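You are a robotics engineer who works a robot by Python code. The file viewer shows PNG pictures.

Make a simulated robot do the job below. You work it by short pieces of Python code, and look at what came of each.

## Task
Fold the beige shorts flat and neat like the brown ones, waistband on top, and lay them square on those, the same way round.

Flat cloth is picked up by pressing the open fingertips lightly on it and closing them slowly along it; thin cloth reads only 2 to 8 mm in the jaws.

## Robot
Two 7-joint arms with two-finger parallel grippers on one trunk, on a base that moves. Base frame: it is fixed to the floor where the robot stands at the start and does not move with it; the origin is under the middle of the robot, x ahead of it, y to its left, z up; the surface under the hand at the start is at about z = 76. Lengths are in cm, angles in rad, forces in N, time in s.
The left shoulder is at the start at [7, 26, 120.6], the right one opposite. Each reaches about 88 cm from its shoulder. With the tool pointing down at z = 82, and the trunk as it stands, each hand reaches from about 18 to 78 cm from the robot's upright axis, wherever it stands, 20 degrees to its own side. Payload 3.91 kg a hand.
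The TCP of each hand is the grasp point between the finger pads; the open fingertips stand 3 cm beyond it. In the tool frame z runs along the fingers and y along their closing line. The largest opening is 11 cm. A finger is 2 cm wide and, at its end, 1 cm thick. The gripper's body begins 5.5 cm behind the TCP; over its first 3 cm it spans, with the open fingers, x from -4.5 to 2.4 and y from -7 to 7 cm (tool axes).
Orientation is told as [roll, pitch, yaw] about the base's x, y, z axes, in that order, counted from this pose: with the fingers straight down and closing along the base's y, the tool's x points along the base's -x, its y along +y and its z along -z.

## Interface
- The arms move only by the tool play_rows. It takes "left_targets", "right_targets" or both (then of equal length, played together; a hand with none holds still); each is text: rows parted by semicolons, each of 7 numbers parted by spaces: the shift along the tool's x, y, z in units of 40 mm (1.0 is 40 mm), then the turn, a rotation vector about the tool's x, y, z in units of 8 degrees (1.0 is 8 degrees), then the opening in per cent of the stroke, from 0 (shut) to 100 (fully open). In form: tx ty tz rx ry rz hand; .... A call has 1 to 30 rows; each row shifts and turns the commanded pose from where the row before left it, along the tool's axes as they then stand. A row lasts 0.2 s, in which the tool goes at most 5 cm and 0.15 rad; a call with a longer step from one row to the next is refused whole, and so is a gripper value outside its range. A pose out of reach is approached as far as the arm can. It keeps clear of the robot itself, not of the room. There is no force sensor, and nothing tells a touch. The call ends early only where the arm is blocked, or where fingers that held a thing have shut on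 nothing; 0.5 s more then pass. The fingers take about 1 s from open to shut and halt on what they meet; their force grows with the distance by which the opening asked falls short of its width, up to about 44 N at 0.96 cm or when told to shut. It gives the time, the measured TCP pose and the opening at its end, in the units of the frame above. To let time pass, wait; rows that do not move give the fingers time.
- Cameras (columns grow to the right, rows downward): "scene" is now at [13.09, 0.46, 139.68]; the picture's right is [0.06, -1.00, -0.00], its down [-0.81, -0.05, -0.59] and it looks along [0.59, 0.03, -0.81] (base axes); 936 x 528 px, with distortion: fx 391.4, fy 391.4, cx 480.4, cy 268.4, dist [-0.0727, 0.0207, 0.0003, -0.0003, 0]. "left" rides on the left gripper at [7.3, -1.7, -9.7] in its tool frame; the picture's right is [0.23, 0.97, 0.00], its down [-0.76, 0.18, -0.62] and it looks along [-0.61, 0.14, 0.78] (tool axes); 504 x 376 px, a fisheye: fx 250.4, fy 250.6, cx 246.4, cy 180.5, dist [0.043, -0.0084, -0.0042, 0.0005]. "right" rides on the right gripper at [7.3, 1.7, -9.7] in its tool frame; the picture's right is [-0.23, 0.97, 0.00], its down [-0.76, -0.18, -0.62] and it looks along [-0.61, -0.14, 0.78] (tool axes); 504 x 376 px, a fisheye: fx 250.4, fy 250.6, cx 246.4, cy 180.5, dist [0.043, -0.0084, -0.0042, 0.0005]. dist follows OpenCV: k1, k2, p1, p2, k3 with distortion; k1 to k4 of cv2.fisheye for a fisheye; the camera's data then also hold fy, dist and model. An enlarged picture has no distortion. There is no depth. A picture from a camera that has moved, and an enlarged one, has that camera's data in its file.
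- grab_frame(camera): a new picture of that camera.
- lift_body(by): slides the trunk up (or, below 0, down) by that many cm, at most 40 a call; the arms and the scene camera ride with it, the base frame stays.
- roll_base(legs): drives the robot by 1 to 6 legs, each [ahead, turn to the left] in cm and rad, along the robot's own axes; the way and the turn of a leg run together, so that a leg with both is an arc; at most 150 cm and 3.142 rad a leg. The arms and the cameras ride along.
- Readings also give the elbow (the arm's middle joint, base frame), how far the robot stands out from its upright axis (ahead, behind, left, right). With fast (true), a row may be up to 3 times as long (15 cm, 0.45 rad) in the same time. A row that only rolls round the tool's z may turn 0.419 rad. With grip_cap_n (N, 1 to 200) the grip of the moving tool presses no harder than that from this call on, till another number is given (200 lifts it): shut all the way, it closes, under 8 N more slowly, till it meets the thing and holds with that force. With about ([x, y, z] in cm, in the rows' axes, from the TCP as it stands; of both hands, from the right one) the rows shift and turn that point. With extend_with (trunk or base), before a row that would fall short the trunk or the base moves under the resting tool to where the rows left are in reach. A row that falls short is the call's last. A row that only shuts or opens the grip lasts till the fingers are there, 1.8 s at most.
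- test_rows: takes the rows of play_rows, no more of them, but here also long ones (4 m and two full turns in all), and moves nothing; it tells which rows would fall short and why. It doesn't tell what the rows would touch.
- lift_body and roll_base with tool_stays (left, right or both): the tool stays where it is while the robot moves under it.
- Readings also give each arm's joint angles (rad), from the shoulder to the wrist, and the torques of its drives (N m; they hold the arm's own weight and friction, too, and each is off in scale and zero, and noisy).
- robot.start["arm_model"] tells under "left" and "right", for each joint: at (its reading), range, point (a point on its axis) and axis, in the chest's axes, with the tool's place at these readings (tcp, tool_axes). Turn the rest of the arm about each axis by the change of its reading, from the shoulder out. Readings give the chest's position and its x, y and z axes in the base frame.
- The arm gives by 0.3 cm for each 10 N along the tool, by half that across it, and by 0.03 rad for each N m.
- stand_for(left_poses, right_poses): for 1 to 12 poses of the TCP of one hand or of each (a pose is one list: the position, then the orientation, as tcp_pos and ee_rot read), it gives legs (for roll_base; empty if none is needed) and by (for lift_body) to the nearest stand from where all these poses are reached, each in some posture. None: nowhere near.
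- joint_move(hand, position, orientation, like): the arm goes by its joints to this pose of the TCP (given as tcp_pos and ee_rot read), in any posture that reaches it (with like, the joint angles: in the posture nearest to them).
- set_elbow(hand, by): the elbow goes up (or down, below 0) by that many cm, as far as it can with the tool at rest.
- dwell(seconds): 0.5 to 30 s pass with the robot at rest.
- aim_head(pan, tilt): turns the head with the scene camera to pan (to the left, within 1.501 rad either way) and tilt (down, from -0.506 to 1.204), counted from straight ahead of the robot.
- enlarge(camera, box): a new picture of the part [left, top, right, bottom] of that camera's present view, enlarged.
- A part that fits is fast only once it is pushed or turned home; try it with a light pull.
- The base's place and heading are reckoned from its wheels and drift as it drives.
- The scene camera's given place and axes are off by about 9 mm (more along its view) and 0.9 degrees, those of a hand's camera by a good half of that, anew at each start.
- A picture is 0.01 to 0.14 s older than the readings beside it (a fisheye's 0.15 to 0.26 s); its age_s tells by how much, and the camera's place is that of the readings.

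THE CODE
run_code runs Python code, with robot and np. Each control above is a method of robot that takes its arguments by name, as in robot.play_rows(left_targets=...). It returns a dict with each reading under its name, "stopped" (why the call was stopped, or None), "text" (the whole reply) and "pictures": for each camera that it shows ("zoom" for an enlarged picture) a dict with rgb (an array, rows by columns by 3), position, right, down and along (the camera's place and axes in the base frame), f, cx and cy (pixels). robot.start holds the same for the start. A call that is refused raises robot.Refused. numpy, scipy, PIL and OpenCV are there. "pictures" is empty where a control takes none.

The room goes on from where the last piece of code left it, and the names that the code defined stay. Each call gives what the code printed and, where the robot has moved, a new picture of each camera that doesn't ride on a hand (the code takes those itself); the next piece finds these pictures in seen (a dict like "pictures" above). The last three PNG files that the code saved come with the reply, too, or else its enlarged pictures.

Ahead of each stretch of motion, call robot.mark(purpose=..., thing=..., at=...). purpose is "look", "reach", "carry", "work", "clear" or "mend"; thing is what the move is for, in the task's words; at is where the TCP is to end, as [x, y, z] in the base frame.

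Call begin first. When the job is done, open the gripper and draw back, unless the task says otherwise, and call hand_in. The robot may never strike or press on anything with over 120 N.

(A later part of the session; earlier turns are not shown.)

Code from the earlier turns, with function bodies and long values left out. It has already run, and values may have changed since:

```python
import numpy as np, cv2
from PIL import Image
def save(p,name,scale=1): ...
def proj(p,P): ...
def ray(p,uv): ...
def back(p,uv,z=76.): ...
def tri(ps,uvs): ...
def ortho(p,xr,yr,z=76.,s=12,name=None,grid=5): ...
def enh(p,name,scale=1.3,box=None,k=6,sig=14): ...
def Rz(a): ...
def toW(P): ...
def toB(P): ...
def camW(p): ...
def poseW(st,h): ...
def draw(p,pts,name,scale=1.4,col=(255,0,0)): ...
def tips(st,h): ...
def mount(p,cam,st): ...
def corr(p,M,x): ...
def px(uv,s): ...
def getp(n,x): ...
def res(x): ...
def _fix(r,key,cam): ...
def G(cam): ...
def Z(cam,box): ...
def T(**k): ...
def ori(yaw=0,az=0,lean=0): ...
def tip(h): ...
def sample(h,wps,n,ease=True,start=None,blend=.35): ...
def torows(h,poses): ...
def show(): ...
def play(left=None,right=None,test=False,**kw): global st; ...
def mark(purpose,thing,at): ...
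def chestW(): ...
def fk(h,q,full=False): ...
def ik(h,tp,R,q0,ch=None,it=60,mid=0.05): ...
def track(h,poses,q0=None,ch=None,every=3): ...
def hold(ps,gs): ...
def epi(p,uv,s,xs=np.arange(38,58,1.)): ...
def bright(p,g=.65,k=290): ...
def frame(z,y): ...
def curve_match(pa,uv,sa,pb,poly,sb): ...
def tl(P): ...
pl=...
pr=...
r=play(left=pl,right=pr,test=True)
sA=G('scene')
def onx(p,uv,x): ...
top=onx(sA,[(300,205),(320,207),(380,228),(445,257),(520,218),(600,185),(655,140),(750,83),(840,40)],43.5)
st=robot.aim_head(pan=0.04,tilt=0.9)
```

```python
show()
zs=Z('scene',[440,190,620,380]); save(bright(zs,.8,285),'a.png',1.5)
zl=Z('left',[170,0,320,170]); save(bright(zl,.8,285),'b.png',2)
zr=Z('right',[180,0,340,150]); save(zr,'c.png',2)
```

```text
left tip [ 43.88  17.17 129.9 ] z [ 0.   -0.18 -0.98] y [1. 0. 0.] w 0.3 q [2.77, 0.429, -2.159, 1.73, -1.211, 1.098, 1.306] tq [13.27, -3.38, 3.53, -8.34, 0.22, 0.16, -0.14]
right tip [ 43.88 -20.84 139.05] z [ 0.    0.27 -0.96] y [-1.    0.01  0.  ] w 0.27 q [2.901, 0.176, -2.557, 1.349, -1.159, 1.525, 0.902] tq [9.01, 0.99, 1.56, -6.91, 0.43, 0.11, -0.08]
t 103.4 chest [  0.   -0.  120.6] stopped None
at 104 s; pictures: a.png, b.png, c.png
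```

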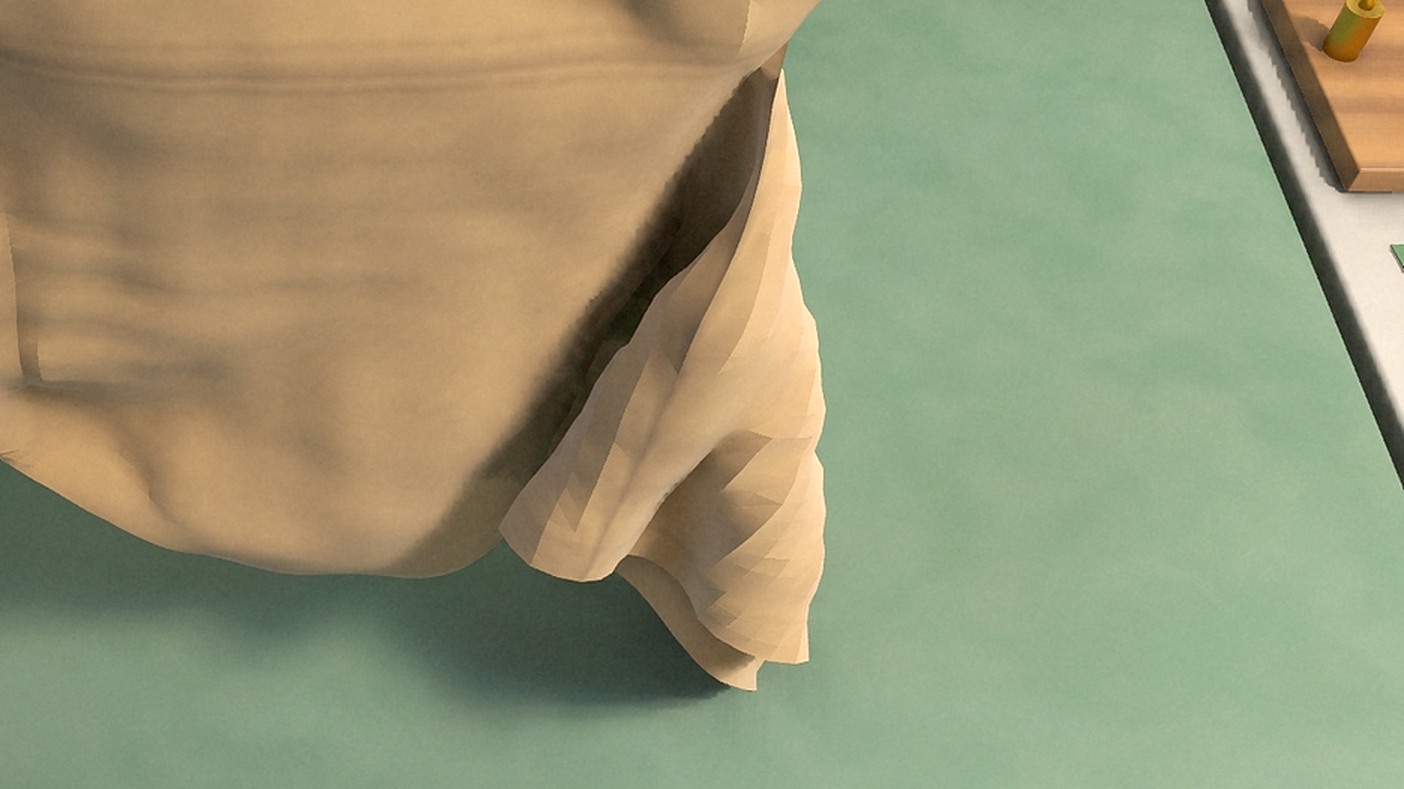

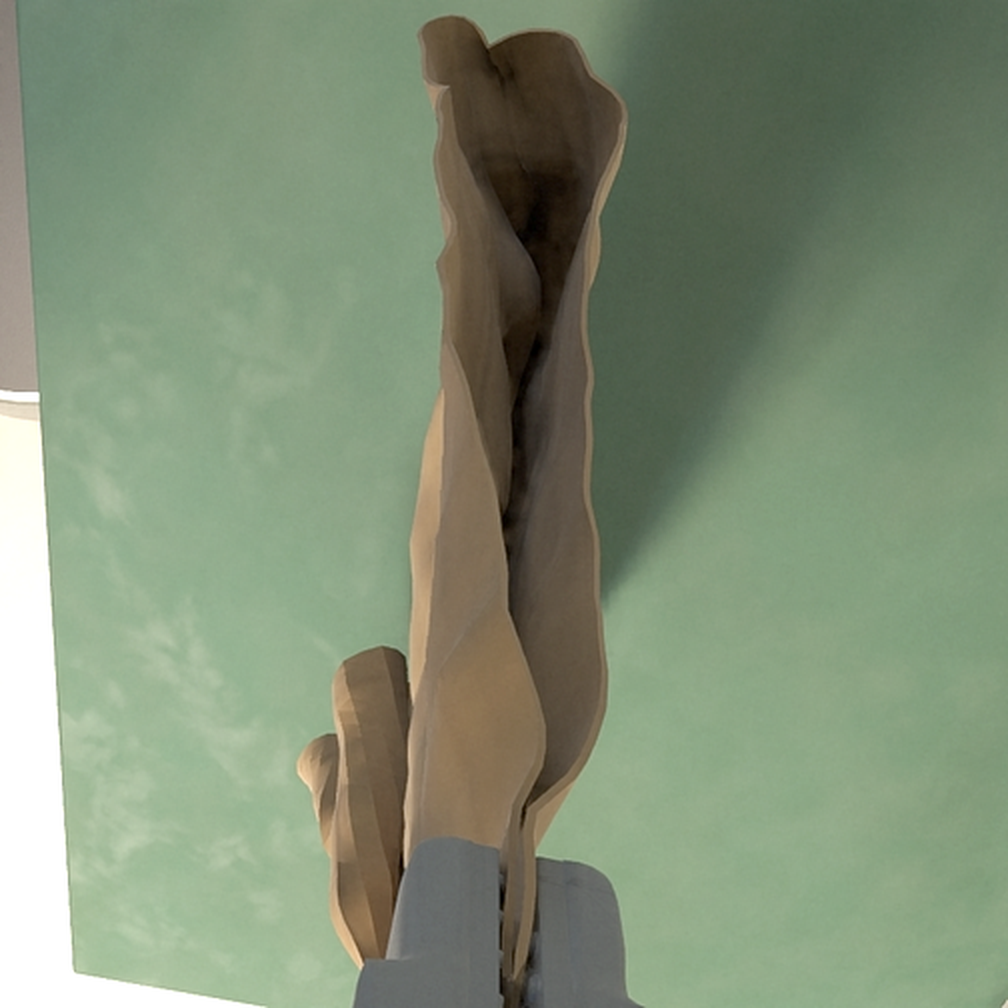

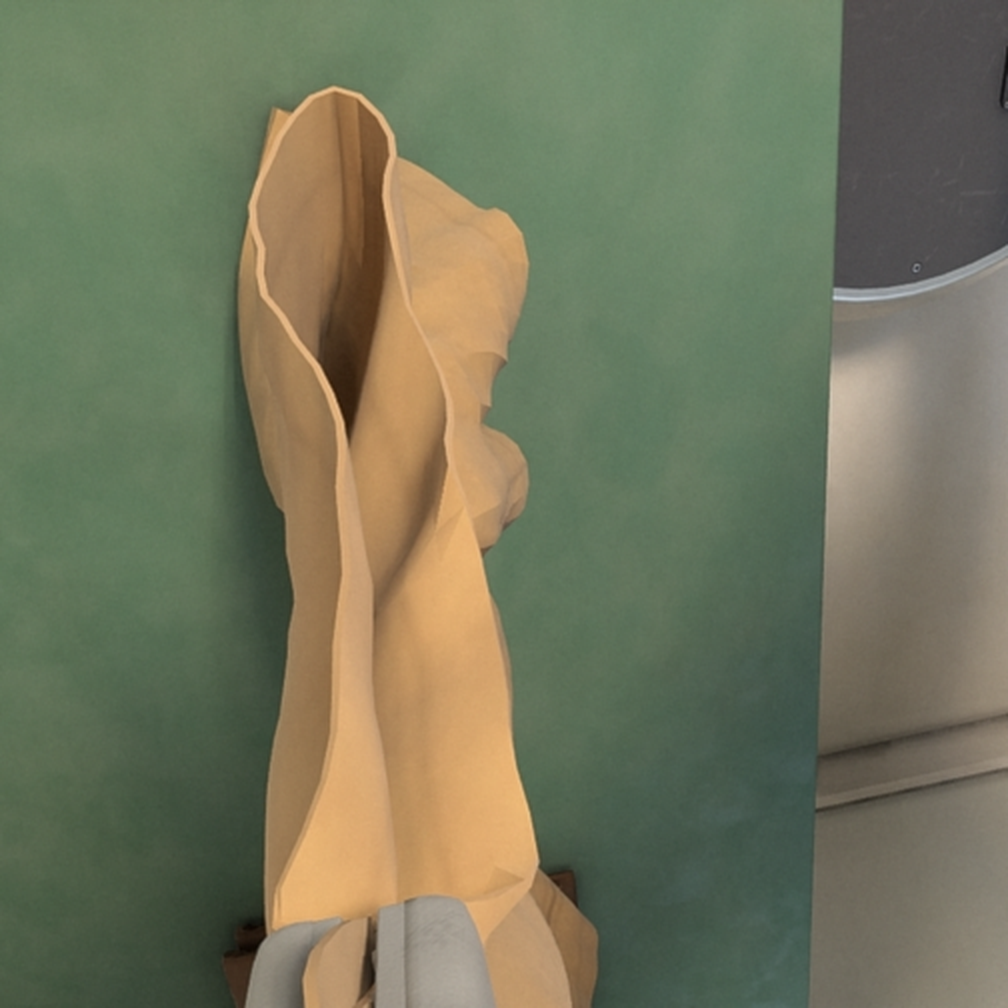

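```python
def oriv(yaw,vx,vy):
    "fingers lean by vx deg towards +x and vy deg towards +y"
    return ori(yaw,np.rad2deg(np.arctan2(vy,vx)),np.hypot(vx,vy))
def dist(pl,pr): return [round(float(np.linalg.norm(a[0]-b[0])),1) for a,b in zip(pl,pr)]
for xs,lr in((37,24),(39,24),(37,32)):
    pl=sample('left',[([xs,0,131],oriv(-90,0,-10),0)],14)
    pr=sample('right',[([xs,-41.5,139.5],oriv(90,0,lr),0)],14)
    pl2=sample('left',[([58,2,99],oriv(-90,-8,-2),0)],16,start=pl[-1])
    pr2=sample('right',[([58,-39.8,108],oriv(90,-8,0),0)],16,start=pr[-1])
    print(xs,lr,dist(pl+pl2,pr+pr2)[::4]); play(left=pl+pl2,right=pr+pr2,test=True)
    track('right',pr+pr2,every=13)
```

```text
37 24 [39.2, 40.1, 41.3, 42.3, 42.4, 42.5, 42.7, 42.8]
left rows 30 max step [2.966 0.015]
right rows 30 max step [2.937 0.034]
right hand would fall short: row 1, 3, 4, 5, 6, 7, 8, 9, 10, 11, 12, 13 (row 1: joint 3 at its end (1 is at the shoulder); short by 0.6 cm and 0.0 rad; another posture of the arm reaches the last pose; with extend_with the robot looks for a place from which the rows are in reach)
0 [ 44. -21. 139.] [ 2.89  0.18 -2.54  1.34 -1.26  1.51  0.81] err 0.2 elbow [ 17. -32. 156.]
2 [ 43. -24. 139.] [ 2.89  0.23 -2.54  1.35 -1.39  1.49  0.68] err 0.5 elbow [ 17. -34. 156.]
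3 [ 42. -26. 139.] [ 2.89  0.26 -2.54  1.34 -1.44  1.48  0.53] err 3.0 elbow [ 17. -35. 156.]
4 [ 42. -27. 139.] [ 2.92  0.32 -2.54  1.4  -1.44  1.45  0.6 ] err 9.8 elbow [ 18. -35. 155.]
5 [ 41. -29. 139.] [ 2.94  0.37 -2.54  1.41 -1.44  1.43  0.53] err 3.3 elbow [ 15. -39. 155.]
6 [ 40. -31. 139.] [ 2.94  0.4  -2.54  1.39 -1.44  1.42  0.4 ] err 2.5 elbow [ 15. -41. 155.]
7 [ 40. -33. 139.] [ 2.94  0.43 -2.54  1.38 -1.44  1.41  0.31] err 3.5 elbow [ 15. -42. 154.]
8 [ 39. -35. 139.] [ 2.94  0.52 -2.54  1.46 -1.44  1.37  0.6 ] err 4.5 elbow [ 15. -44. 153.]
9 [ 39. -37. 139.] [ 2.94  0.56 -2.54  1.47 -1.44  1.35  0.59] err 5.6 elbow [ 14. -45. 152.]
10 [ 38. -39. 139.] [ 2.94  0.6  -2.54  1.47 -1.44  1.33  0.58] err 6.7 elbow [ 14. -47. 152.]
11 [ 37. -40. 139.] [ 2.94  0.63 -2.54  1.48 -1.44  1.32  0.58] err 7.6 elbow [ 14. -48. 151.]
12 [ 37. -41. 139.] [ 2.94  0.65 -2.54  1.48 -1.44  1.31  0.57] err 8.2 elbow [ 14. -48. 151.]
13 [ 37. -42. 140.] [ 2.94  0.66 -2.54  1.48 -1.44  1.3   0.57] err 8.5 elbow [ 14. -48. 150.]
14 [ 37. -41. 139.] [ 2.94  0.66 -2.54  1.49 -1.44  1.29  0.57] err 8.1 elbow [ 14. -48. 150.]
15 [ 38. -41. 138.] [ 2.94  0.66 -2.54  1.51 -1.44  1.26  0.58] err 7.2 elbow [ 14. -49. 150.]
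16 [ 39. -41. 136.] [ 2.94  0.67 -2.54  1.54 -1.44  1.22  0.58] err 6.0 elbow [ 14. -49. 150.]
17 [ 41. -41. 133.] [ 2.92  0.67 -2.54  1.57 -1.44  1.18  0.58] err 4.8 elbow [ 14. -49. 150.]
18 [ 43. -41. 131.] [ 2.85  0.65 -2.54  1.55 -1.44  1.14  0.56] err 3.9 elbow [ 16. -48. 150.]
19 [ 44. -41. 129.] [ 2.79  0.63 -2.54  1.52 -1.44  1.11  0.53] err 2.9 elbow [ 18. -48. 149.]
20 [ 46. -41. 126.] [ 2.72  0.61 -2.54  1.49 -1.44  1.08  0.51] err 2.1 elbow [ 21. -47. 149.]
21 [ 48. -41. 124.] [ 2.64  0.58 -2.54  1.45 -1.44  1.05  0.49] err 1.3 elbow [ 23. -46. 148.]
22 [ 49. -41. 121.] [ 2.57  0.55 -2.54  1.4  -1.44  1.03  0.46] err 0.6 elbow [ 25. -45. 147.]
26 [ 56. -40. 112.] [ 2.29  0.42 -2.53  1.22 -1.37  0.91  0.48] err 0.0 elbow [ 34. -41. 142.]
29 [ 58. -40. 108.] [ 2.17  0.36 -2.53  1.1  -1.36  0.88  0.45] err 0.0 elbow [ 37. -39. 139.]
39 24 [39.2, 40.1, 41.3, 42.3, 42.4, 42.5, 42.7, 42.8]
left rows 30 max step [2.883 0.015]
right rows 30 max step [2.853 0.034]
right hand would fall short: row 1, 3, 4, 5, 6, 7, 8, 9, 10, 11, 12, 14 (row 1: joint 3 at its end (1 is at the shoulder); short by 0.6 cm and 0.0 rad; another posture of the arm reaches the last pose; with extend_with the robot looks for a place from which the rows are in reach)
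0 [ 44. -21. 139.] [ 2.89  0.18 -2.54  1.34 -1.27  1.51  0.81] err 0.2 elbow [ 18. -32. 156.]
2 [ 43. -24. 139.] [ 2.89  0.23 -2.54  1.34 -1.39  1.49  0.68] err 0.6 elbow [ 17. -34. 156.]
3 [ 43. -26. 139.] [ 2.89  0.27 -2.54  1.35 -1.44  1.47  0.59] err 4.3 elbow [ 18. -34. 156.]
4 [ 42. -27. 139.] [ 2.91  0.32 -2.54  1.38 -1.44  1.44  0.61] err 9.6 elbow [ 18. -35. 155.]
5 [ 42. -29. 139.] [ 2.87  0.32 -2.54  1.3  -1.44  1.45  0.31] err 2.0 elbow [ 15. -39. 155.]
6 [ 41. -31. 139.] [ 2.94  0.41 -2.54  1.41 -1.44  1.41  0.5 ] err 4.3 elbow [ 15. -40. 155.]
7 [ 41. -33. 139.] [ 2.94  0.44 -2.54  1.39 -1.44  1.4   0.38] err 3.3 elbow [ 15. -42. 154.]
8 [ 41. -35. 139.] [ 2.94  0.51 -2.54  1.45 -1.44  1.36  0.6 ] err 4.1 elbow [ 15. -44. 153.]
9 [ 40. -37. 139.] [ 2.94  0.55 -2.54  1.45 -1.44  1.34  0.59] err 5.1 elbow [ 14. -45. 152.]
10 [ 40. -39. 139.] [ 2.94  0.59 -2.54  1.46 -1.44  1.32  0.58] err 6.1 elbow [ 14. -46. 152.]
11 [ 39. -40. 139.] [ 2.94  0.62 -2.54  1.46 -1.44  1.3   0.57] err 6.9 elbow [ 14. -47. 151.]
12 [ 39. -41. 139.] [ 2.94  0.64 -2.54  1.46 -1.44  1.29  0.57] err 7.5 elbow [ 14. -48. 151.]
13 [ 39. -42. 140.] [ 2.94  0.65 -2.54  1.46 -1.44  1.29  0.56] err 7.8 elbow [ 14. -48. 151.]
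14 [ 39. -41. 139.] [ 2.94  0.65 -2.54  1.47 -1.44  1.28  0.57] err 7.4 elbow [ 14. -48. 151.]
15 [ 40. -41. 138.] [ 2.94  0.66 -2.54  1.49 -1.44  1.25  0.57] err 6.7 elbow [ 14. -48. 150.]
16 [ 41. -41. 136.] [ 2.94  0.66 -2.54  1.52 -1.44  1.21  0.58] err 5.8 elbow [ 14. -49. 150.]
17 [ 43. -41. 133.] [ 2.88  0.65 -2.54  1.52 -1.44  1.18  0.56] err 4.9 elbow [ 15. -48. 150.]
18 [ 44. -41. 131.] [ 2.82  0.63 -2.54  1.5  -1.44  1.14  0.53] err 4.0 elbow [ 17. -48. 150.]
19 [ 46. -41. 129.] [ 2.76  0.61 -2.54  1.48 -1.44  1.11  0.51] err 3.1 elbow [ 19. -47. 149.]
20 [ 47. -41. 126.] [ 2.69  0.59 -2.54  1.45 -1.44  1.08  0.49] err 2.3 elbow [ 22. -47. 149.]
21 [ 48. -41. 124.] [ 2.62  0.56 -2.54  1.41 -1.44  1.05  0.47] err 1.5 elbow [ 24. -46. 148.]
22 [ 50. -41. 121.] [ 2.55  0.53 -2.54  1.36 -1.44  1.03  0.45] err 0.8 elbow [ 26. -45. 147.]
26 [ 56. -40. 112.] [ 2.28  0.42 -2.53  1.2  -1.37  0.91  0.46] err 0.0 elbow [ 34. -41. 142.]
29 [ 58. -40. 108.] [ 2.17  0.36 -2.53  1.1  -1.36  0.88  0.45] err 0.0 elbow [ 37. -39. 139.]
37 32 [39.2, 40.1, 41.3, 42.3, 42.4, 42.5, 42.7, 42.8]
left rows 30 max step [2.966 0.015]
right rows 30 max step [2.935 0.044]
right hand would fall short: row 2, 4, 5, 6, 7, 8, 9, 10, 11, 12, 14 (row 2: joint 3 at its end (1 is at the shoulder); short by 1.2 cm and 0.017 rad; another posture of the arm reaches the last pose; with extend_with the robot looks for a place from which the rows are in reach)
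0 [ 44. -21. 139.] [ 2.89  0.19 -2.54  1.34 -1.26  1.51  0.82] err 0.2 elbow [ 17. -32. 156.]
3 [ 42. -26. 139.] [ 2.9   0.29 -2.54  1.36 -1.44  1.49  0.61] err 0.7 elbow [ 17. -36. 156.]
4 [ 42. -27. 139.] [ 2.92  0.35 -2.54  1.39 -1.44  1.47  0.62] err 7.3 elbow [ 17. -37. 155.]
5 [ 41. -29. 139.] [ 2.94  0.4  -2.54  1.41 -1.44  1.46  0.59] err 1.5 elbow [ 15. -40. 155.]
6 [ 40. -31. 139.] [ 2.94  0.44 -2.54  1.4  -1.44  1.45  0.47] err 4.7 elbow [ 15. -41. 154.]
7 [ 40. -33. 139.] [ 2.94  0.47 -2.54  1.38 -1.44  1.45  0.34] err 2.8 elbow [ 15. -44. 153.]
8 [ 39. -35. 139.] [ 2.94  0.52 -2.54  1.38 -1.44  1.44  0.29] err 3.8 elbow [ 14. -45. 152.]
9 [ 39. -37. 139.] [ 2.94  0.61 -2.54  1.45 -1.44  1.39  0.58] err 10.5 elbow [ 14. -45. 152.]
10 [ 38. -39. 139.] [ 2.94  0.61 -2.54  1.38 -1.44  1.42  0.27] err 5.9 elbow [ 14. -48. 151.]
11 [ 37. -40. 139.] [ 2.94  0.69 -2.54  1.45 -1.44  1.39  0.57] err 6.7 elbow [ 14. -49. 150.]
12 [ 37. -41. 139.] [ 2.94  0.71 -2.54  1.45 -1.44  1.39  0.56] err 7.3 elbow [ 13. -50. 149.]
13 [ 37. -42. 140.] [ 2.94  0.72 -2.54  1.45 -1.44  1.38  0.56] err 7.6 elbow [ 13. -50. 149.]
14 [ 37. -41. 139.] [ 2.94  0.72 -2.54  1.46 -1.44  1.37  0.56] err 7.2 elbow [ 13. -50. 149.]
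15 [ 38. -41. 138.] [ 2.94  0.72 -2.54  1.48 -1.44  1.34  0.57] err 6.4 elbow [ 13. -50. 149.]
16 [ 39. -41. 136.] [ 2.94  0.73 -2.54  1.51 -1.44  1.29  0.57] err 5.3 elbow [ 13. -50. 149.]
17 [ 41. -41. 133.] [ 2.91  0.72 -2.54  1.53 -1.44  1.24  0.56] err 4.4 elbow [ 14. -50. 149.]
18 [ 43. -41. 131.] [ 2.84  0.7  -2.54  1.51 -1.44  1.2   0.53] err 3.6 elbow [ 16. -50. 149.]
19 [ 44. -41. 129.] [ 2.78  0.67 -2.54  1.49 -1.44  1.16  0.51] err 2.8 elbow [ 18. -49. 148.]
20 [ 46. -41. 126.] [ 2.71  0.64 -2.54  1.46 -1.44  1.13  0.48] err 2.0 elbow [ 21. -48. 148.]
21 [ 48. -41. 124.] [ 2.63  0.6  -2.54  1.42 -1.44  1.09  0.46] err 1.2 elbow [ 23. -47. 147.]
22 [ 49. -41. 121.] [ 2.56  0.57 -2.54  1.37 -1.44  1.06  0.44] err 0.6 elbow [ 25. -46. 147.]
26 [ 56. -40. 112.] [ 2.28  0.43 -2.52  1.21 -1.36  0.92  0.47] err 0.0 elbow [ 33. -42. 142.]
29 [ 58. -40. 108.] [ 2.17  0.36 -2.53  1.1  -1.36  0.88  0.45] err 0.0 elbow [ 37. -39. 139.]
at 104 s; pictures: scene
```

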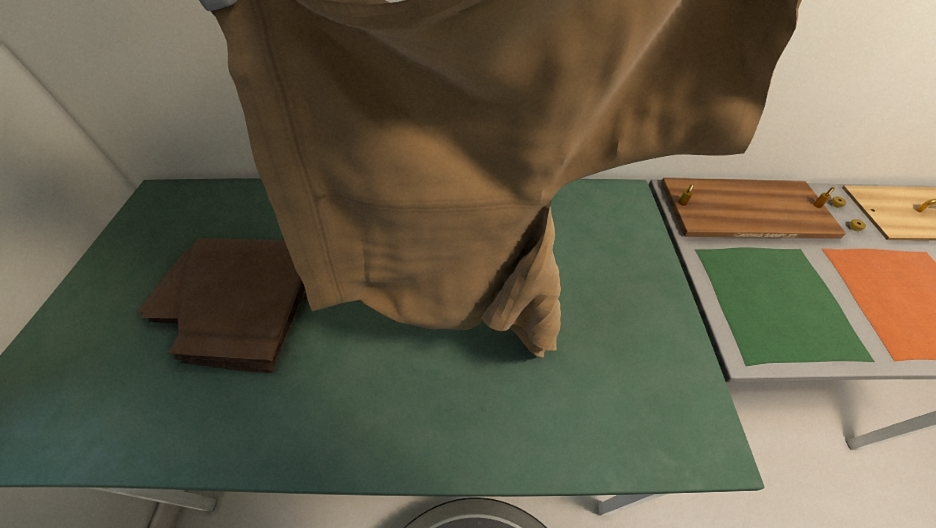

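```python
for xs,vx,lr in((37,25,18),(37,35,15),(39,20,20)):
    pl=sample('left',[([xs,0,131],oriv(-90,vx*.7,-10),0)],14)
    pr=sample('right',[([42,-25,139.2],oriv(90,vx*.5,17),0,1),([xs,-41.5,139.5],oriv(90,vx,lr),0,3)],14)
    pl2=sample('left',[([58,2,99],oriv(-90,-5,-2),0)],16,start=pl[-1])
    pr2=sample('right',[([58,-39.8,108],oriv(90,0,2),0)],16,start=pr[-1])
    print(xs,vx,lr,dist(pl+pl2,pr+pr2)[::3]); play(left=pl+pl2,right=pr+pr2,test=True)
```

```text
37 25 18 [39.1, 39.0, 40.1, 41.3, 42.3, 42.4, 42.5, 42.6, 42.7, 42.7]
left rows 30 max step [2.998 0.032]
right rows 30 max step [2.966 0.079]
right hand would fall short: row 7, 8, 9, 10, 11, 12, 13, 14 (row 7: joint 1, 5 at its end (1 is at the shoulder); short by 1.1 cm and 0.017 rad; another posture of the arm reaches the last pose; with extend_with the robot looks for a place from which the rows are in reach)
37 35 15 [39.1, 39.0, 40.1, 41.3, 42.3, 42.4, 42.5, 42.6, 42.7, 42.7]
left rows 30 max step [3.013 0.041]
right rows 30 max step [2.984 0.111]
right hand would fall short: row 8, 9, 10, 11, 12, 13 (row 8: joint 1, 5 at its end (1 is at the shoulder); short by 2.2 cm and 0.035 rad; another posture of the arm reaches the last pose; with extend_with the robot looks for a place from which the rows are in reach)
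39 20 20 [39.1, 39.0, 40.1, 41.3, 42.3, 42.4, 42.5, 42.6, 42.7, 42.7]
left rows 30 max step [2.906 0.028]
right rows 30 max step [2.87  0.064]
right hand would fall short: row 7, 8, 9, 10, 11, 12, 13 (row 7: joint 1, 5 at its end (1 is at the shoulder); short by 0.7 cm and 0.0 rad; another posture of the arm reaches the last pose; with extend_with the robot looks for a place from which the rows are in reach)
at 104 s; pictures: scene
```

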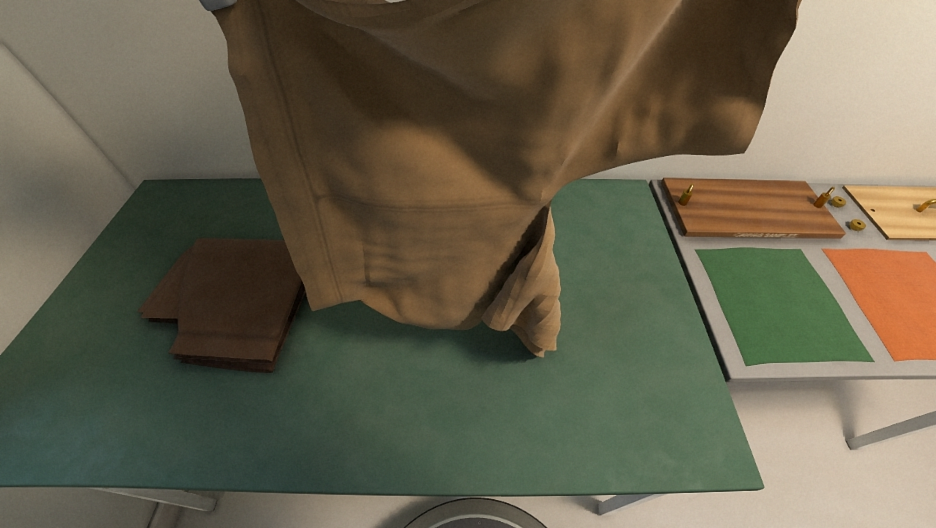

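```python
for xs,yy,zz in((38,-40,139),(40,-38,138)):
  for vx in(15,30):
    for vy in(-15,0,10):
        pr=sample('right',[([42,-25,139.],oriv(90,vx*.6,12),0,1),([xs,yy,zz],oriv(90,vx,vy),0,3)],14)
        pr2=sample('right',[([58,yy+2,108],oriv(90,5,-8),0)],16,start=pr[-1])
        r=robot.test_rows(right_targets=torows('right',pr+pr2)[0]); print(xs,yy,zz,vx,vy,r['text'][:150])
```

```text
38 -40 139 15 -15 right hand would fall short: row 6, 7, 8, 9, 10, 11, 12, 13 (row 6: joint 1, 5 at its end (1 is at the shoulder); short by 1.6 cm and 0.052 rad; anoth
38 -40 139 15 0 right hand would fall short: row 6, 7, 8, 9, 10, 11, 12, 13 (row 6: joint 1, 5 at its end (1 is at the shoulder); short by 1.2 cm and 0.017 rad; anoth
38 -40 139 15 10 right hand would fall short: row 6, 7, 8, 9, 10, 11, 12, 13 (row 6: joint 1, 5 at its end (1 is at the shoulder); short by 0.8 cm and 0.0 rad; another
38 -40 139 30 -15 right hand would fall short: row 6, 7, 8, 9, 10, 11, 12, 13 (row 6: joint 1, 5 at its end (1 is at the shoulder); short by 0.8 cm and 0.035 rad; anoth
38 -40 139 30 0 right hand would fall short: row 7, 8, 9, 10, 11, 12, 13 (row 7: joint 1, 5 at its end (1 is at the shoulder); short by 1.9 cm and 0.035 rad; another 
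38 -40 139 30 10 right hand would fall short: row 7, 8, 9, 10, 11, 12, 13 (row 7: joint 1, 5 at its end (1 is at the shoulder); short by 1.1 cm and 0.017 rad; another 
40 -38 138 15 -15 right hand would fall short: row 6, 7, 8, 9, 10, 11, 12, 13 (row 6: joint 1, 5 at its end (1 is at the shoulder); short by 0.8 cm and 0.035 rad; anoth
40 -38 138 15 0 right hand would fall short: row 7, 8, 9, 10, 11, 12, 13 (row 7: joint 1, 5 at its end (1 is at the shoulder); short by 1.6 cm and 0.035 rad; another 
40 -38 138 15 10 right hand would fall short: row 7, 8, 9, 10, 11, 12, 13 (row 7: joint 1, 5 at its end (1 is at the shoulder); short by 0.9 cm and 0.0 rad; another po
40 -38 138 30 -15 right hand would fall short: row 7, 8, 9, 10, 11, 12, 13 (row 7: joint 1, 5 at its end (1 is at the shoulder); short by 1.5 cm and 0.07 rad; another p
40 -38 138 30 0 right hand would fall short: row 7, 8, 9, 10, 11, 12, 13 (row 7: joint 1, 5 at its end (1 is at the shoulder); short by 0.6 cm and 0.017 rad; another 
40 -38 138 30 10 right hand would fall short: row 8, 9, 10, 11, 12, 13 (row 8: joint 1, 5 at its end (1 is at the shoulder); short by 0.9 cm and 0.017 rad; another pos
at 104 s; pictures: scene
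```

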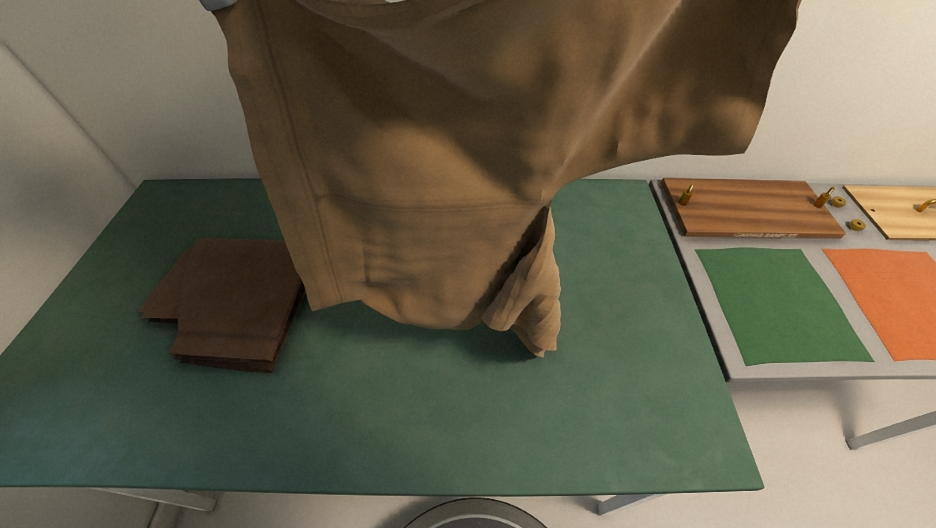

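```python
c0,Rch=chestW()
def worst(h,poses,q0,ch):
    q=np.array(q0,float); es=[]
    for p,R,g in poses:
        q,e,el=ik(h,p,R,q,ch,it=25); es.append(e)
    return q,np.round(max(es),1),int(np.argmax(es))
for dz in(10,15):
    ch=(c0+[0,0,dz],Rch); up=np.array([0,0,dz])
    sl=(tip('left')[0]+up,tip('left')[1],0); sr=(tip('right')[0]+up,tip('right')[1],0)
    pl=sample('left',[([37,1,133],oriv(-90,8,-10),0)],14,start=sl); pr=sample('right',[([37,-40.5,141],oriv(90,15,10),0)],14,start=sr)
    pl+=sample('left',[([57,3,99],oriv(-90,-5,-2),0),([66,22,91],oriv(-90,0,0),0)],24,start=pl[-1])
    pr+=sample('right',[([57,-38.5,108],oriv(90,3,0),0),([64,-19.5,100],oriv(90,3,0),0)],24,start=pr[-1])
    pl+=sample('left',[([44,20,80],oriv(-90,35,0),0)],10,start=pl[-1]); pr+=sample('right',[([34,-22,80],oriv(90,35,0),0)],10,start=pr[-1])
    print(dz,worst('left',pl,st['left_joint angles'],ch),worst('right',pr,st['right_joint angles'],ch))
```

```text
10 (array([ 1.129,  0.583, -2.083,  2.071, -0.781, -1.272,  1.219]), np.float64(0.0), 47) (array([ 0.763,  0.628, -1.737,  2.219, -1.219, -1.518,  1.321]), np.float64(5.0), 13)
15 (array([ 1.071,  0.576, -2.249,  1.932, -0.159, -1.228,  0.738]), np.float64(0.0), 47) (array([ 1.122,  0.18 , -2.536,  2.038, -1.122, -1.423,  2.043]), np.float64(2.6), 13)
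at 104 s; pictures: none, as the robot has not moved
```

```python
for dz in(10,16,21):
  ch=(c0+[0,0,dz],Rch); up=np.array([0,0,dz]); sr=(tip('right')[0]+up,tip('right')[1],0)
  for xs,yy in((37,-40),(40,-38),(37,-35)):
    out=[]
    for vx,vy in((15,10),(30,10),(30,25),(45,10)):
        pr=sample('right',[([xs,yy,140.5],oriv(90,vx,vy),0)],10,start=sr)
        q,e,i=worst('right',pr,st['right_joint angles'],ch); out.append((vx,vy,float(e),round(q[0],2),round(q[2],2),round(q[4],2)))
    print(dz,xs,yy,[tuple(float(a) for a in o) for o in out])
```

```text
10 37 -40 [(15.0, 10.0, 4.5, 2.94, -2.23, -1.44), (30.0, 10.0, 4.2, 2.94, -1.99, -1.44), (30.0, 25.0, 2.0, 2.94, -1.94, -1.44), (45.0, 10.0, 3.3, 2.94, -1.82, -1.44)]
10 40 -38 [(15.0, 10.0, 1.4, 2.94, -2.26, -1.44), (30.0, 10.0, 1.1, 2.94, -2.02, -1.44), (30.0, 25.0, 0.0, 2.87, -1.91, -1.43), (45.0, 10.0, 0.9, 2.94, -1.85, -1.44)]
10 37 -35 [(15.0, 10.0, 1.8, 2.94, -2.11, -1.44), (30.0, 10.0, 1.3, 2.94, -1.9, -1.44), (30.0, 25.0, 0.0, 2.87, -1.8, -1.41), (45.0, 10.0, 0.8, 2.94, -1.73, -1.44)]
16 37 -40 [(15.0, 10.0, 1.7, 2.94, -2.22, -1.44), (30.0, 10.0, 1.9, 2.94, -2.02, -1.44), (30.0, 25.0, 0.3, 2.94, -2.02, -1.44), (45.0, 10.0, 1.5, 2.94, -1.86, -1.44)]
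16 40 -38 [(15.0, 10.0, 0.0, 2.87, -2.17, -1.44), (30.0, 10.0, 0.0, 2.85, -1.96, -1.44), (30.0, 25.0, 0.0, 2.75, -1.85, -1.38), (45.0, 10.0, 0.0, 2.81, -1.79, -1.42)]
16 37 -35 [(15.0, 10.0, 0.0, 2.87, -2.04, -1.43), (30.0, 10.0, 0.0, 2.86, -1.85, -1.42), (30.0, 25.0, 0.0, 2.75, -1.75, -1.36), (45.0, 10.0, 7.1, 2.94, -1.85, -1.37)]
21 37 -40 [(15.0, 10.0, 0.0, 2.91, -2.22, -1.44), (30.0, 10.0, 0.2, 2.94, -2.08, -1.44), (30.0, 25.0, 0.0, 2.75, -1.85, -1.44), (45.0, 10.0, 2.4, 2.94, -1.96, -1.44)]
21 40 -38 [(15.0, 10.0, 0.0, 2.76, -2.11, -1.41), (30.0, 10.0, 0.0, 2.75, -1.93, -1.4), (30.0, 25.0, 0.0, 2.64, -1.84, -1.33), (45.0, 10.0, 8.7, 2.94, -2.08, -1.32)]
21 37 -35 [(15.0, 10.0, 0.0, 2.76, -1.99, -1.39), (30.0, 10.0, 0.2, 2.94, -2.11, -1.26), (30.0, 25.0, 0.0, 2.65, -1.74, -1.31), (45.0, 10.0, 4.6, 2.94, -2.03, -1.3)]
at 104 s; pictures: none, as the robot has not moved
```

```python
def rf():
    c,Rch=chestW(); h=np.arctan2(Rch[1,0],Rch[0,0]); o=np.array([c[0],c[1],0.])
    return (lambda p:Rz(h)@np.array(p,float)+o),(lambda R:Rz(h)@R),(lambda p:Rz(-h)@(np.array(p,float)-o))
def laypath(x0=35,vx=20):
    P,O,_=rf()
    pl=sample('left',[(P([x0,23.5,132]),O(oriv(-90,vx*.7,-10)),0)],9)
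    pr=sample('right',[(P([x0,-18,139]),O(oriv(90,vx,15)),0)],9)
    pl+=sample('left',[(P([47,24,112]),O(oriv(-90,5,-5)),0,1),(P([60,28,96]),O(oriv(-90,-5,-2)),0,1)],20,start=pl[-1])
    pr+=sample('right',[(P([47,-17.7,121]),O(oriv(90,8,8)),0,1),(P([60,-13.7,105.5]),O(oriv(90,0,0)),0,1)],20,start=pr[-1])
    return pl,pr
print(rf()[2](tip('left')[0]),rf()[2](tip('right')[0]))
for x0,vx in((35,20),(33,25),(37,15)):
    pl,pr=laypath(x0,vx); print(x0,dist(pl,pr)[::4]); play(left=pl,right=pr,test=True)
```

```text
[ 43.118  19.032 129.896] [ 44.715 -18.948 139.048]
35 [39.2, 40.8, 42.1, 42.2, 42.5, 42.7, 42.7, 42.8]
left rows 29 max step [2.762 0.035]
right rows 29 max step [2.566 0.051]
every row is in reach
33 [39.2, 40.8, 42.1, 42.2, 42.5, 42.7, 42.7, 42.8]
left rows 29 max step [2.902 0.043]
right rows 29 max step [2.719 0.063]
every row is in reach
37 [39.2, 40.8, 42.1, 42.2, 42.5, 42.7, 42.7, 42.8]
left rows 29 max step [2.639 0.026]
right rows 29 max step [2.465 0.038]
every row is in reach
at 104 s; pictures: scene
```

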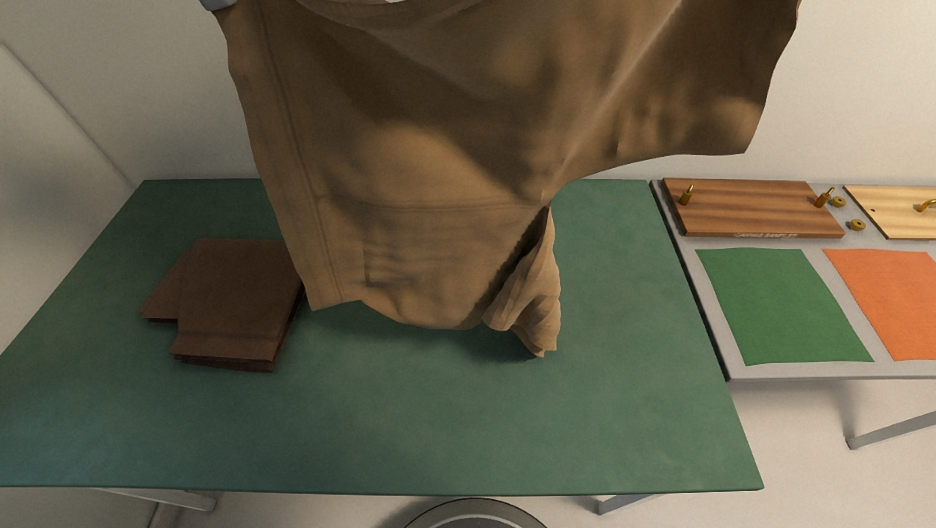

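```python
mark('work','beige shorts',Rz(-.33)@poseW(st,'left')[0])
st=robot.roll_base(legs=[[0,-0.32]]); show(); print(st['robot x, y, heading'])
```

```text
left tip [ 47.1    3.04 129.87] z [-0.05 -0.17 -0.98] y [ 0.95 -0.3   0.  ] w 0.3 q [2.77, 0.429, -2.157, 1.728, -1.213, 1.096, 1.306] tq [13.8, -3.21, 4.3, -8.02, 0.22, 0.15, -0.26]
right tip [ 35.54 -33.18 138.99] z [ 0.08  0.25 -0.96] y [-0.95  0.31  0.  ] w 0.27 q [2.899, 0.178, -2.553, 1.351, -1.159, 1.522, 0.902] tq [8.98, 1.2, 1.44, -6.95, 0.28, 0.07, -0.01]
t 105.6 chest [  0.   -0.1 120.6] stopped None
[15.9, 15.97, -0.729]
at 106 s; pictures: scene
```

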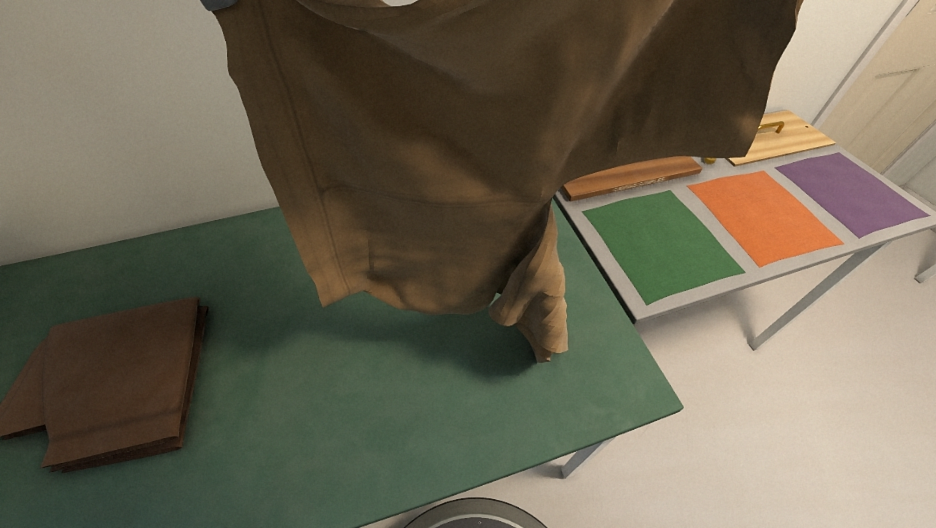

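```python
pl,pr=laypath(33,25)
r=play(left=pl,right=pr,test=True)
if 'every row' in r['text']:
    mark('work','beige shorts',pl[-1][0]+[0,0,3])
    play(left=pl,right=pr)
    save(bright(Z('scene',[220,130,720,460]),.8,285),'a.png',1.5)
```

```text
left rows 29 max step [2.902 0.043]
right rows 29 max step [2.719 0.063]
every row is in reach
left tip [65.97  5.63 96.04] z [-0.09 -0.01 -1.  ] y [ 0.94 -0.34 -0.08] w 0.3 q [1.963, 0.408, -2.26, 1.347, -1.155, 0.552, 0.908] tq [24.55, -1.39, 4.98, -4.74, -0.27, 0.14, -0.22]
right tip [ 51.73 -33.5  105.54] z [ 0.  0. -1.] y [-0.94  0.35 -0.  ] w 0.27 q [2.135, 0.133, -2.203, 1.354, -1.15, 0.656, 1.187] tq [16.0, 2.48, 5.16, -5.02, -0.05, 0.03, -0.04]
t 116.3 chest [  0.   -0.  120.5] stopped None
at 116 s; pictures: scene, a.png
```

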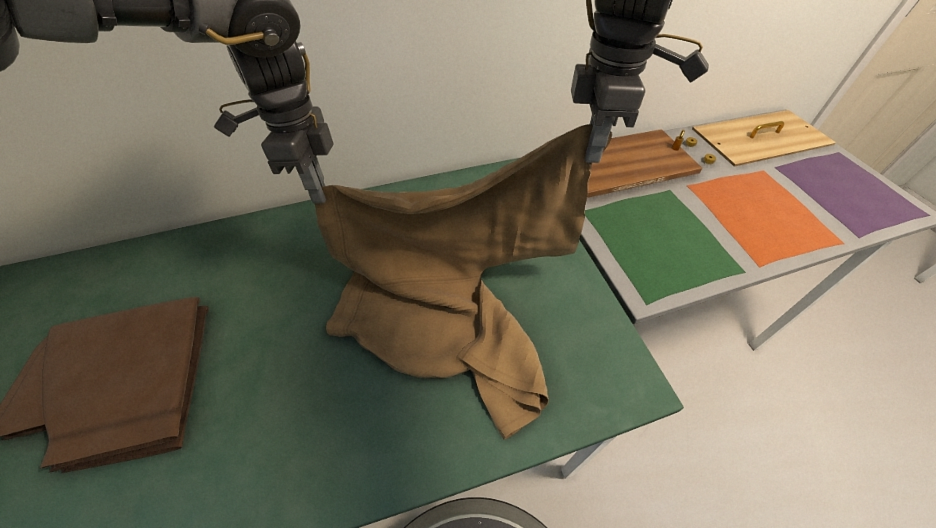

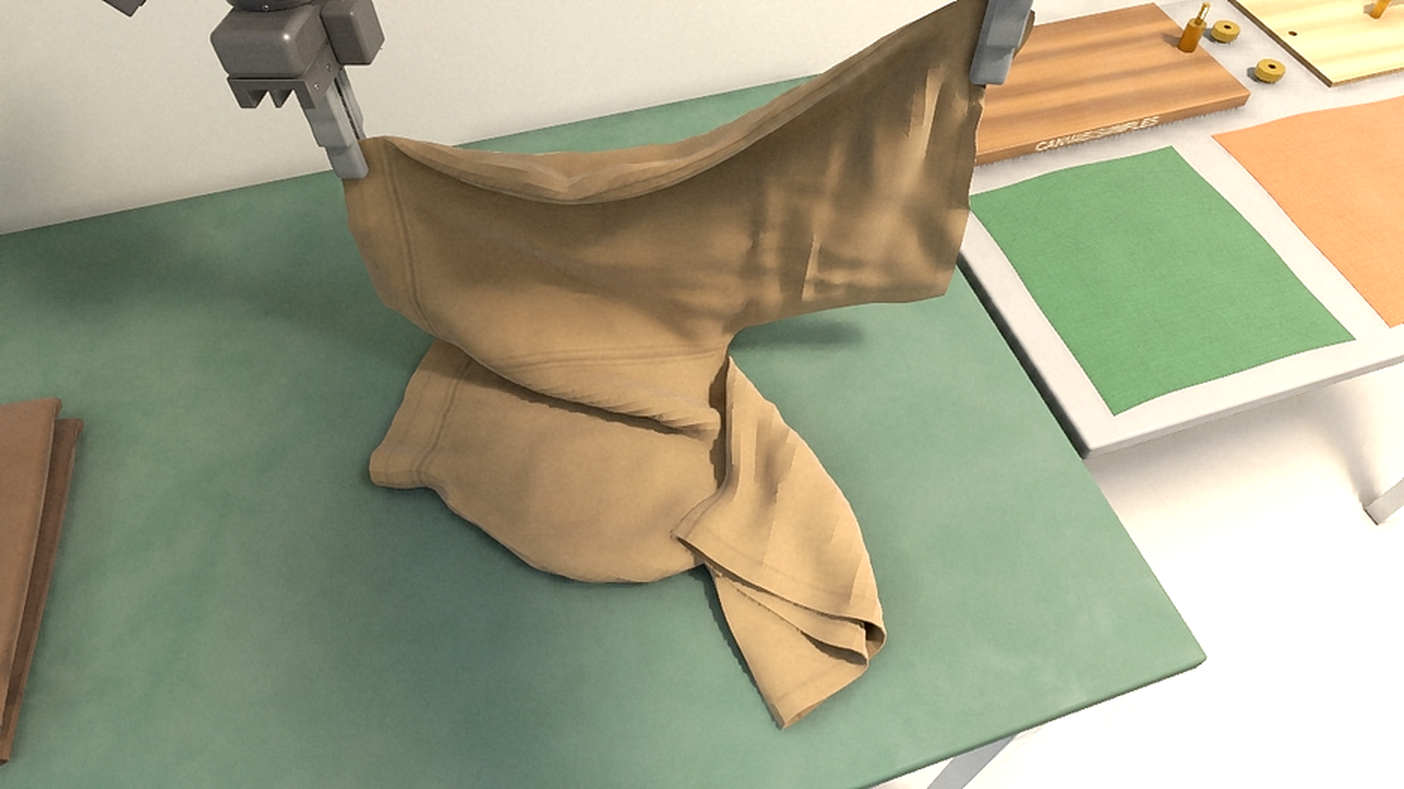

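```python
zs=Z('scene',[300,240,600,450]); ortho(bright(zs,.8,285),(18,72),(-38,22),z=76.8,s=18,name='a.png')
save(bright(Z('scene',[440,270,570,445]),.8,285),'b.png',1.5)
Image.fromarray(np.hstack([bright(G('left'),.8,285)['rgb'],bright(G('right'),.8,285)['rgb']])).resize((1512,564)).save('c.png')
```

```text
at 117 s; pictures: a.png, b.png, c.png
```

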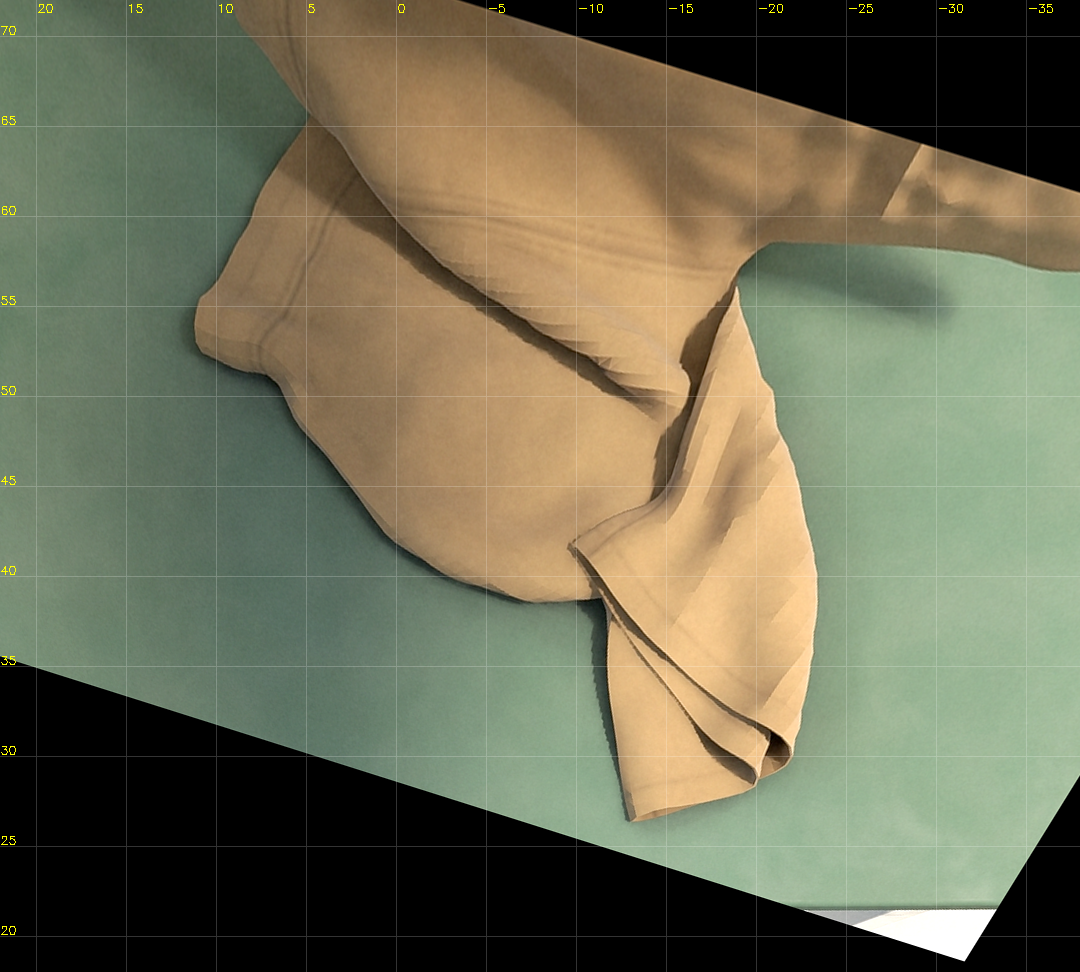

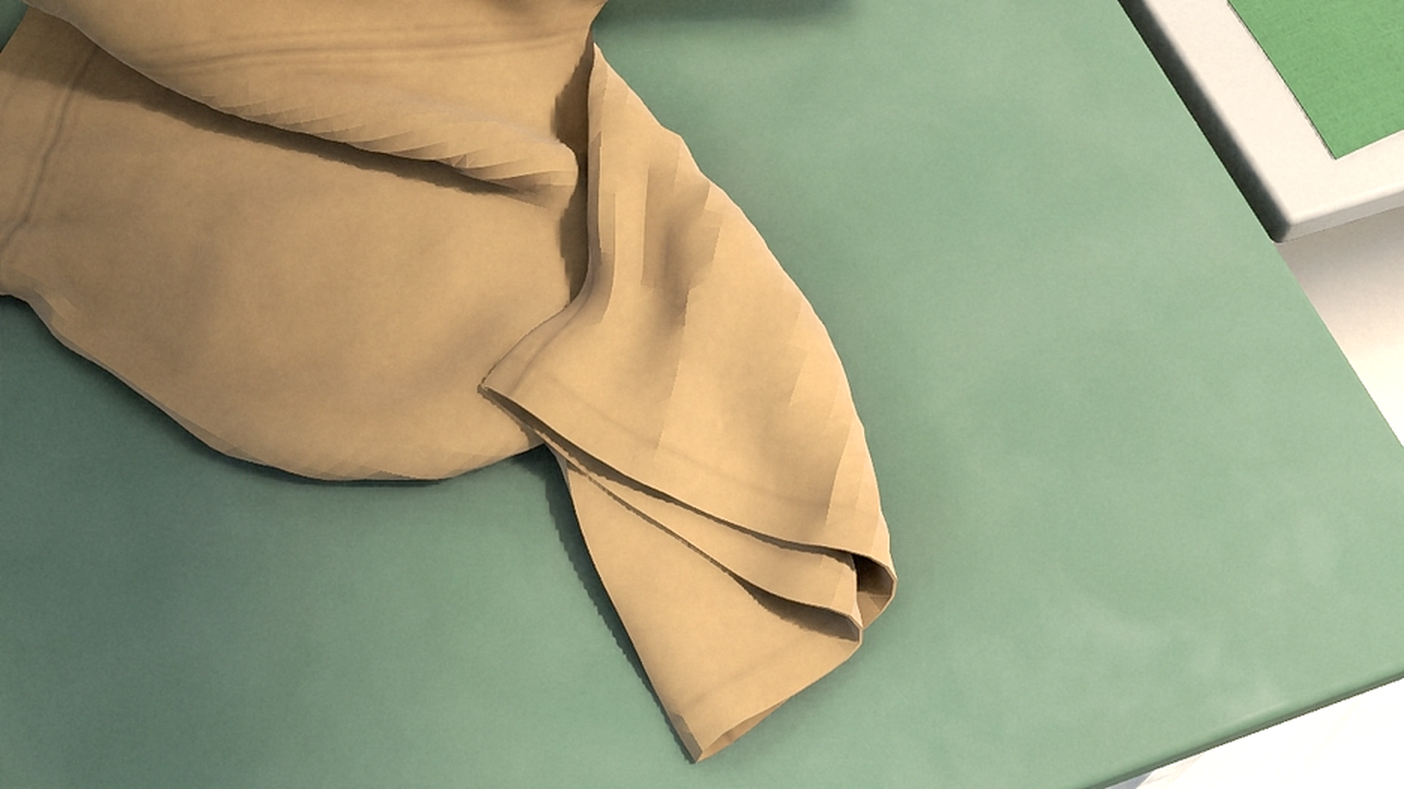

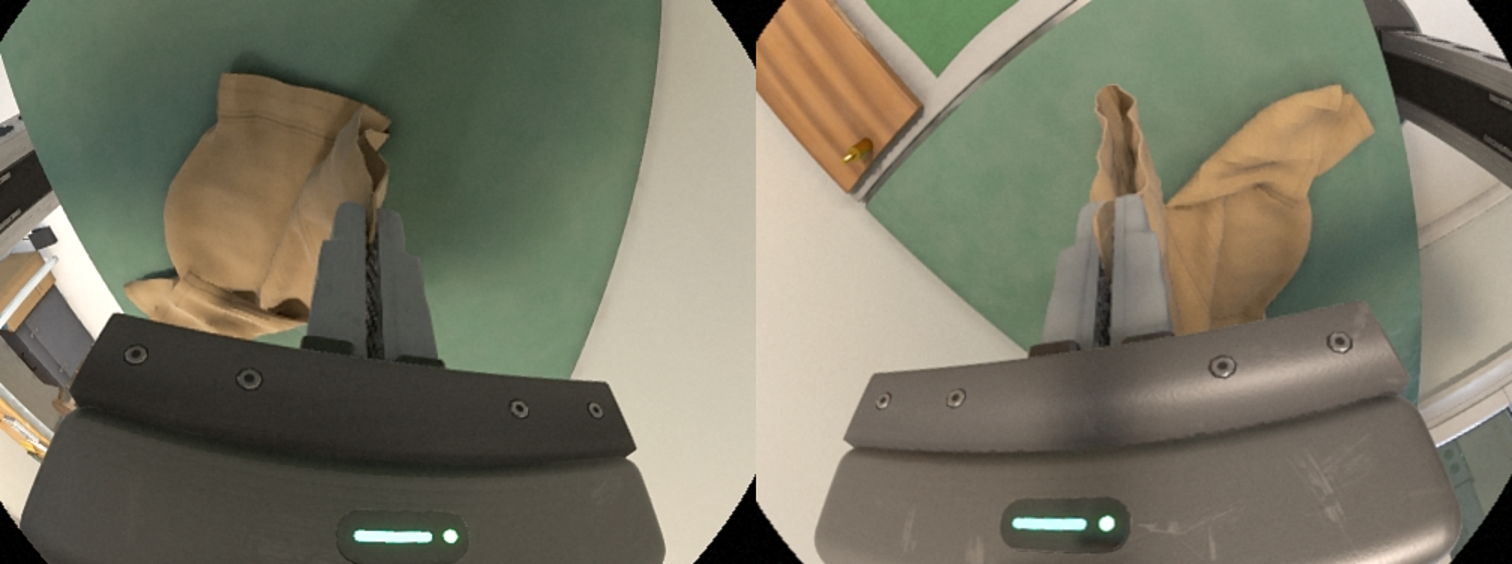

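```python
P,O,toR=rf()
print(toR([26.5,-13,76]),toR([53,11,76]))
for (xa,ya,za,vx,vy) in((38,36,127,20,0),(38,36,127,15,-12),(40,34,127,15,-5)):
    pl=sample('left',[(P([50,33,114]),O(oriv(-90,8,vy*.5)),0),(P([xa,ya,za]),O(oriv(-90,vx,vy)),0)],18)
    pr=sample('right',[(P([50,-10.6,112]),O(oriv(90,5,0)),0),(P([xa,ya-43,za-10]),O(oriv(90,10,0)),0)],18)
    print(dist(pl,pr)[::3]); play(left=pl,right=pr,test=True)
```

```text
[29.333 -3.076 76.   ] [45.983 28.563 76.   ]
[42.7, 42.6, 42.8, 43.1, 43.5, 44.0]
left rows 18 max step [2.653 0.03 ]
right rows 18 max step [1.751 0.012]
left hand would fall short: row 17, 18 (row 17: joint 1, 5 at its end (1 is at the shoulder); short by 1.1 cm and 0.017 rad; another posture of the arm reaches the last pose; with extend_with the robot looks for a place from which the rows are in reach)
[42.7, 42.6, 42.8, 43.1, 43.5, 44.0]
left rows 18 max step [2.654 0.028]
right rows 18 max step [1.751 0.012]
left hand would fall short: row 18 (row 18: joint 1, 5 at its end (1 is at the shoulder); short by 0.8 cm and 0.0 rad; another posture of the arm reaches the last pose; with extend_with the robot looks for a place from which the rows are in reach)
[42.7, 42.6, 42.8, 43.3, 43.6, 44.0]
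left rows 18 max step [2.547 0.026]
right rows 18 max step [1.606 0.012]
every row is in reach
at 117 s; pictures: scene
```

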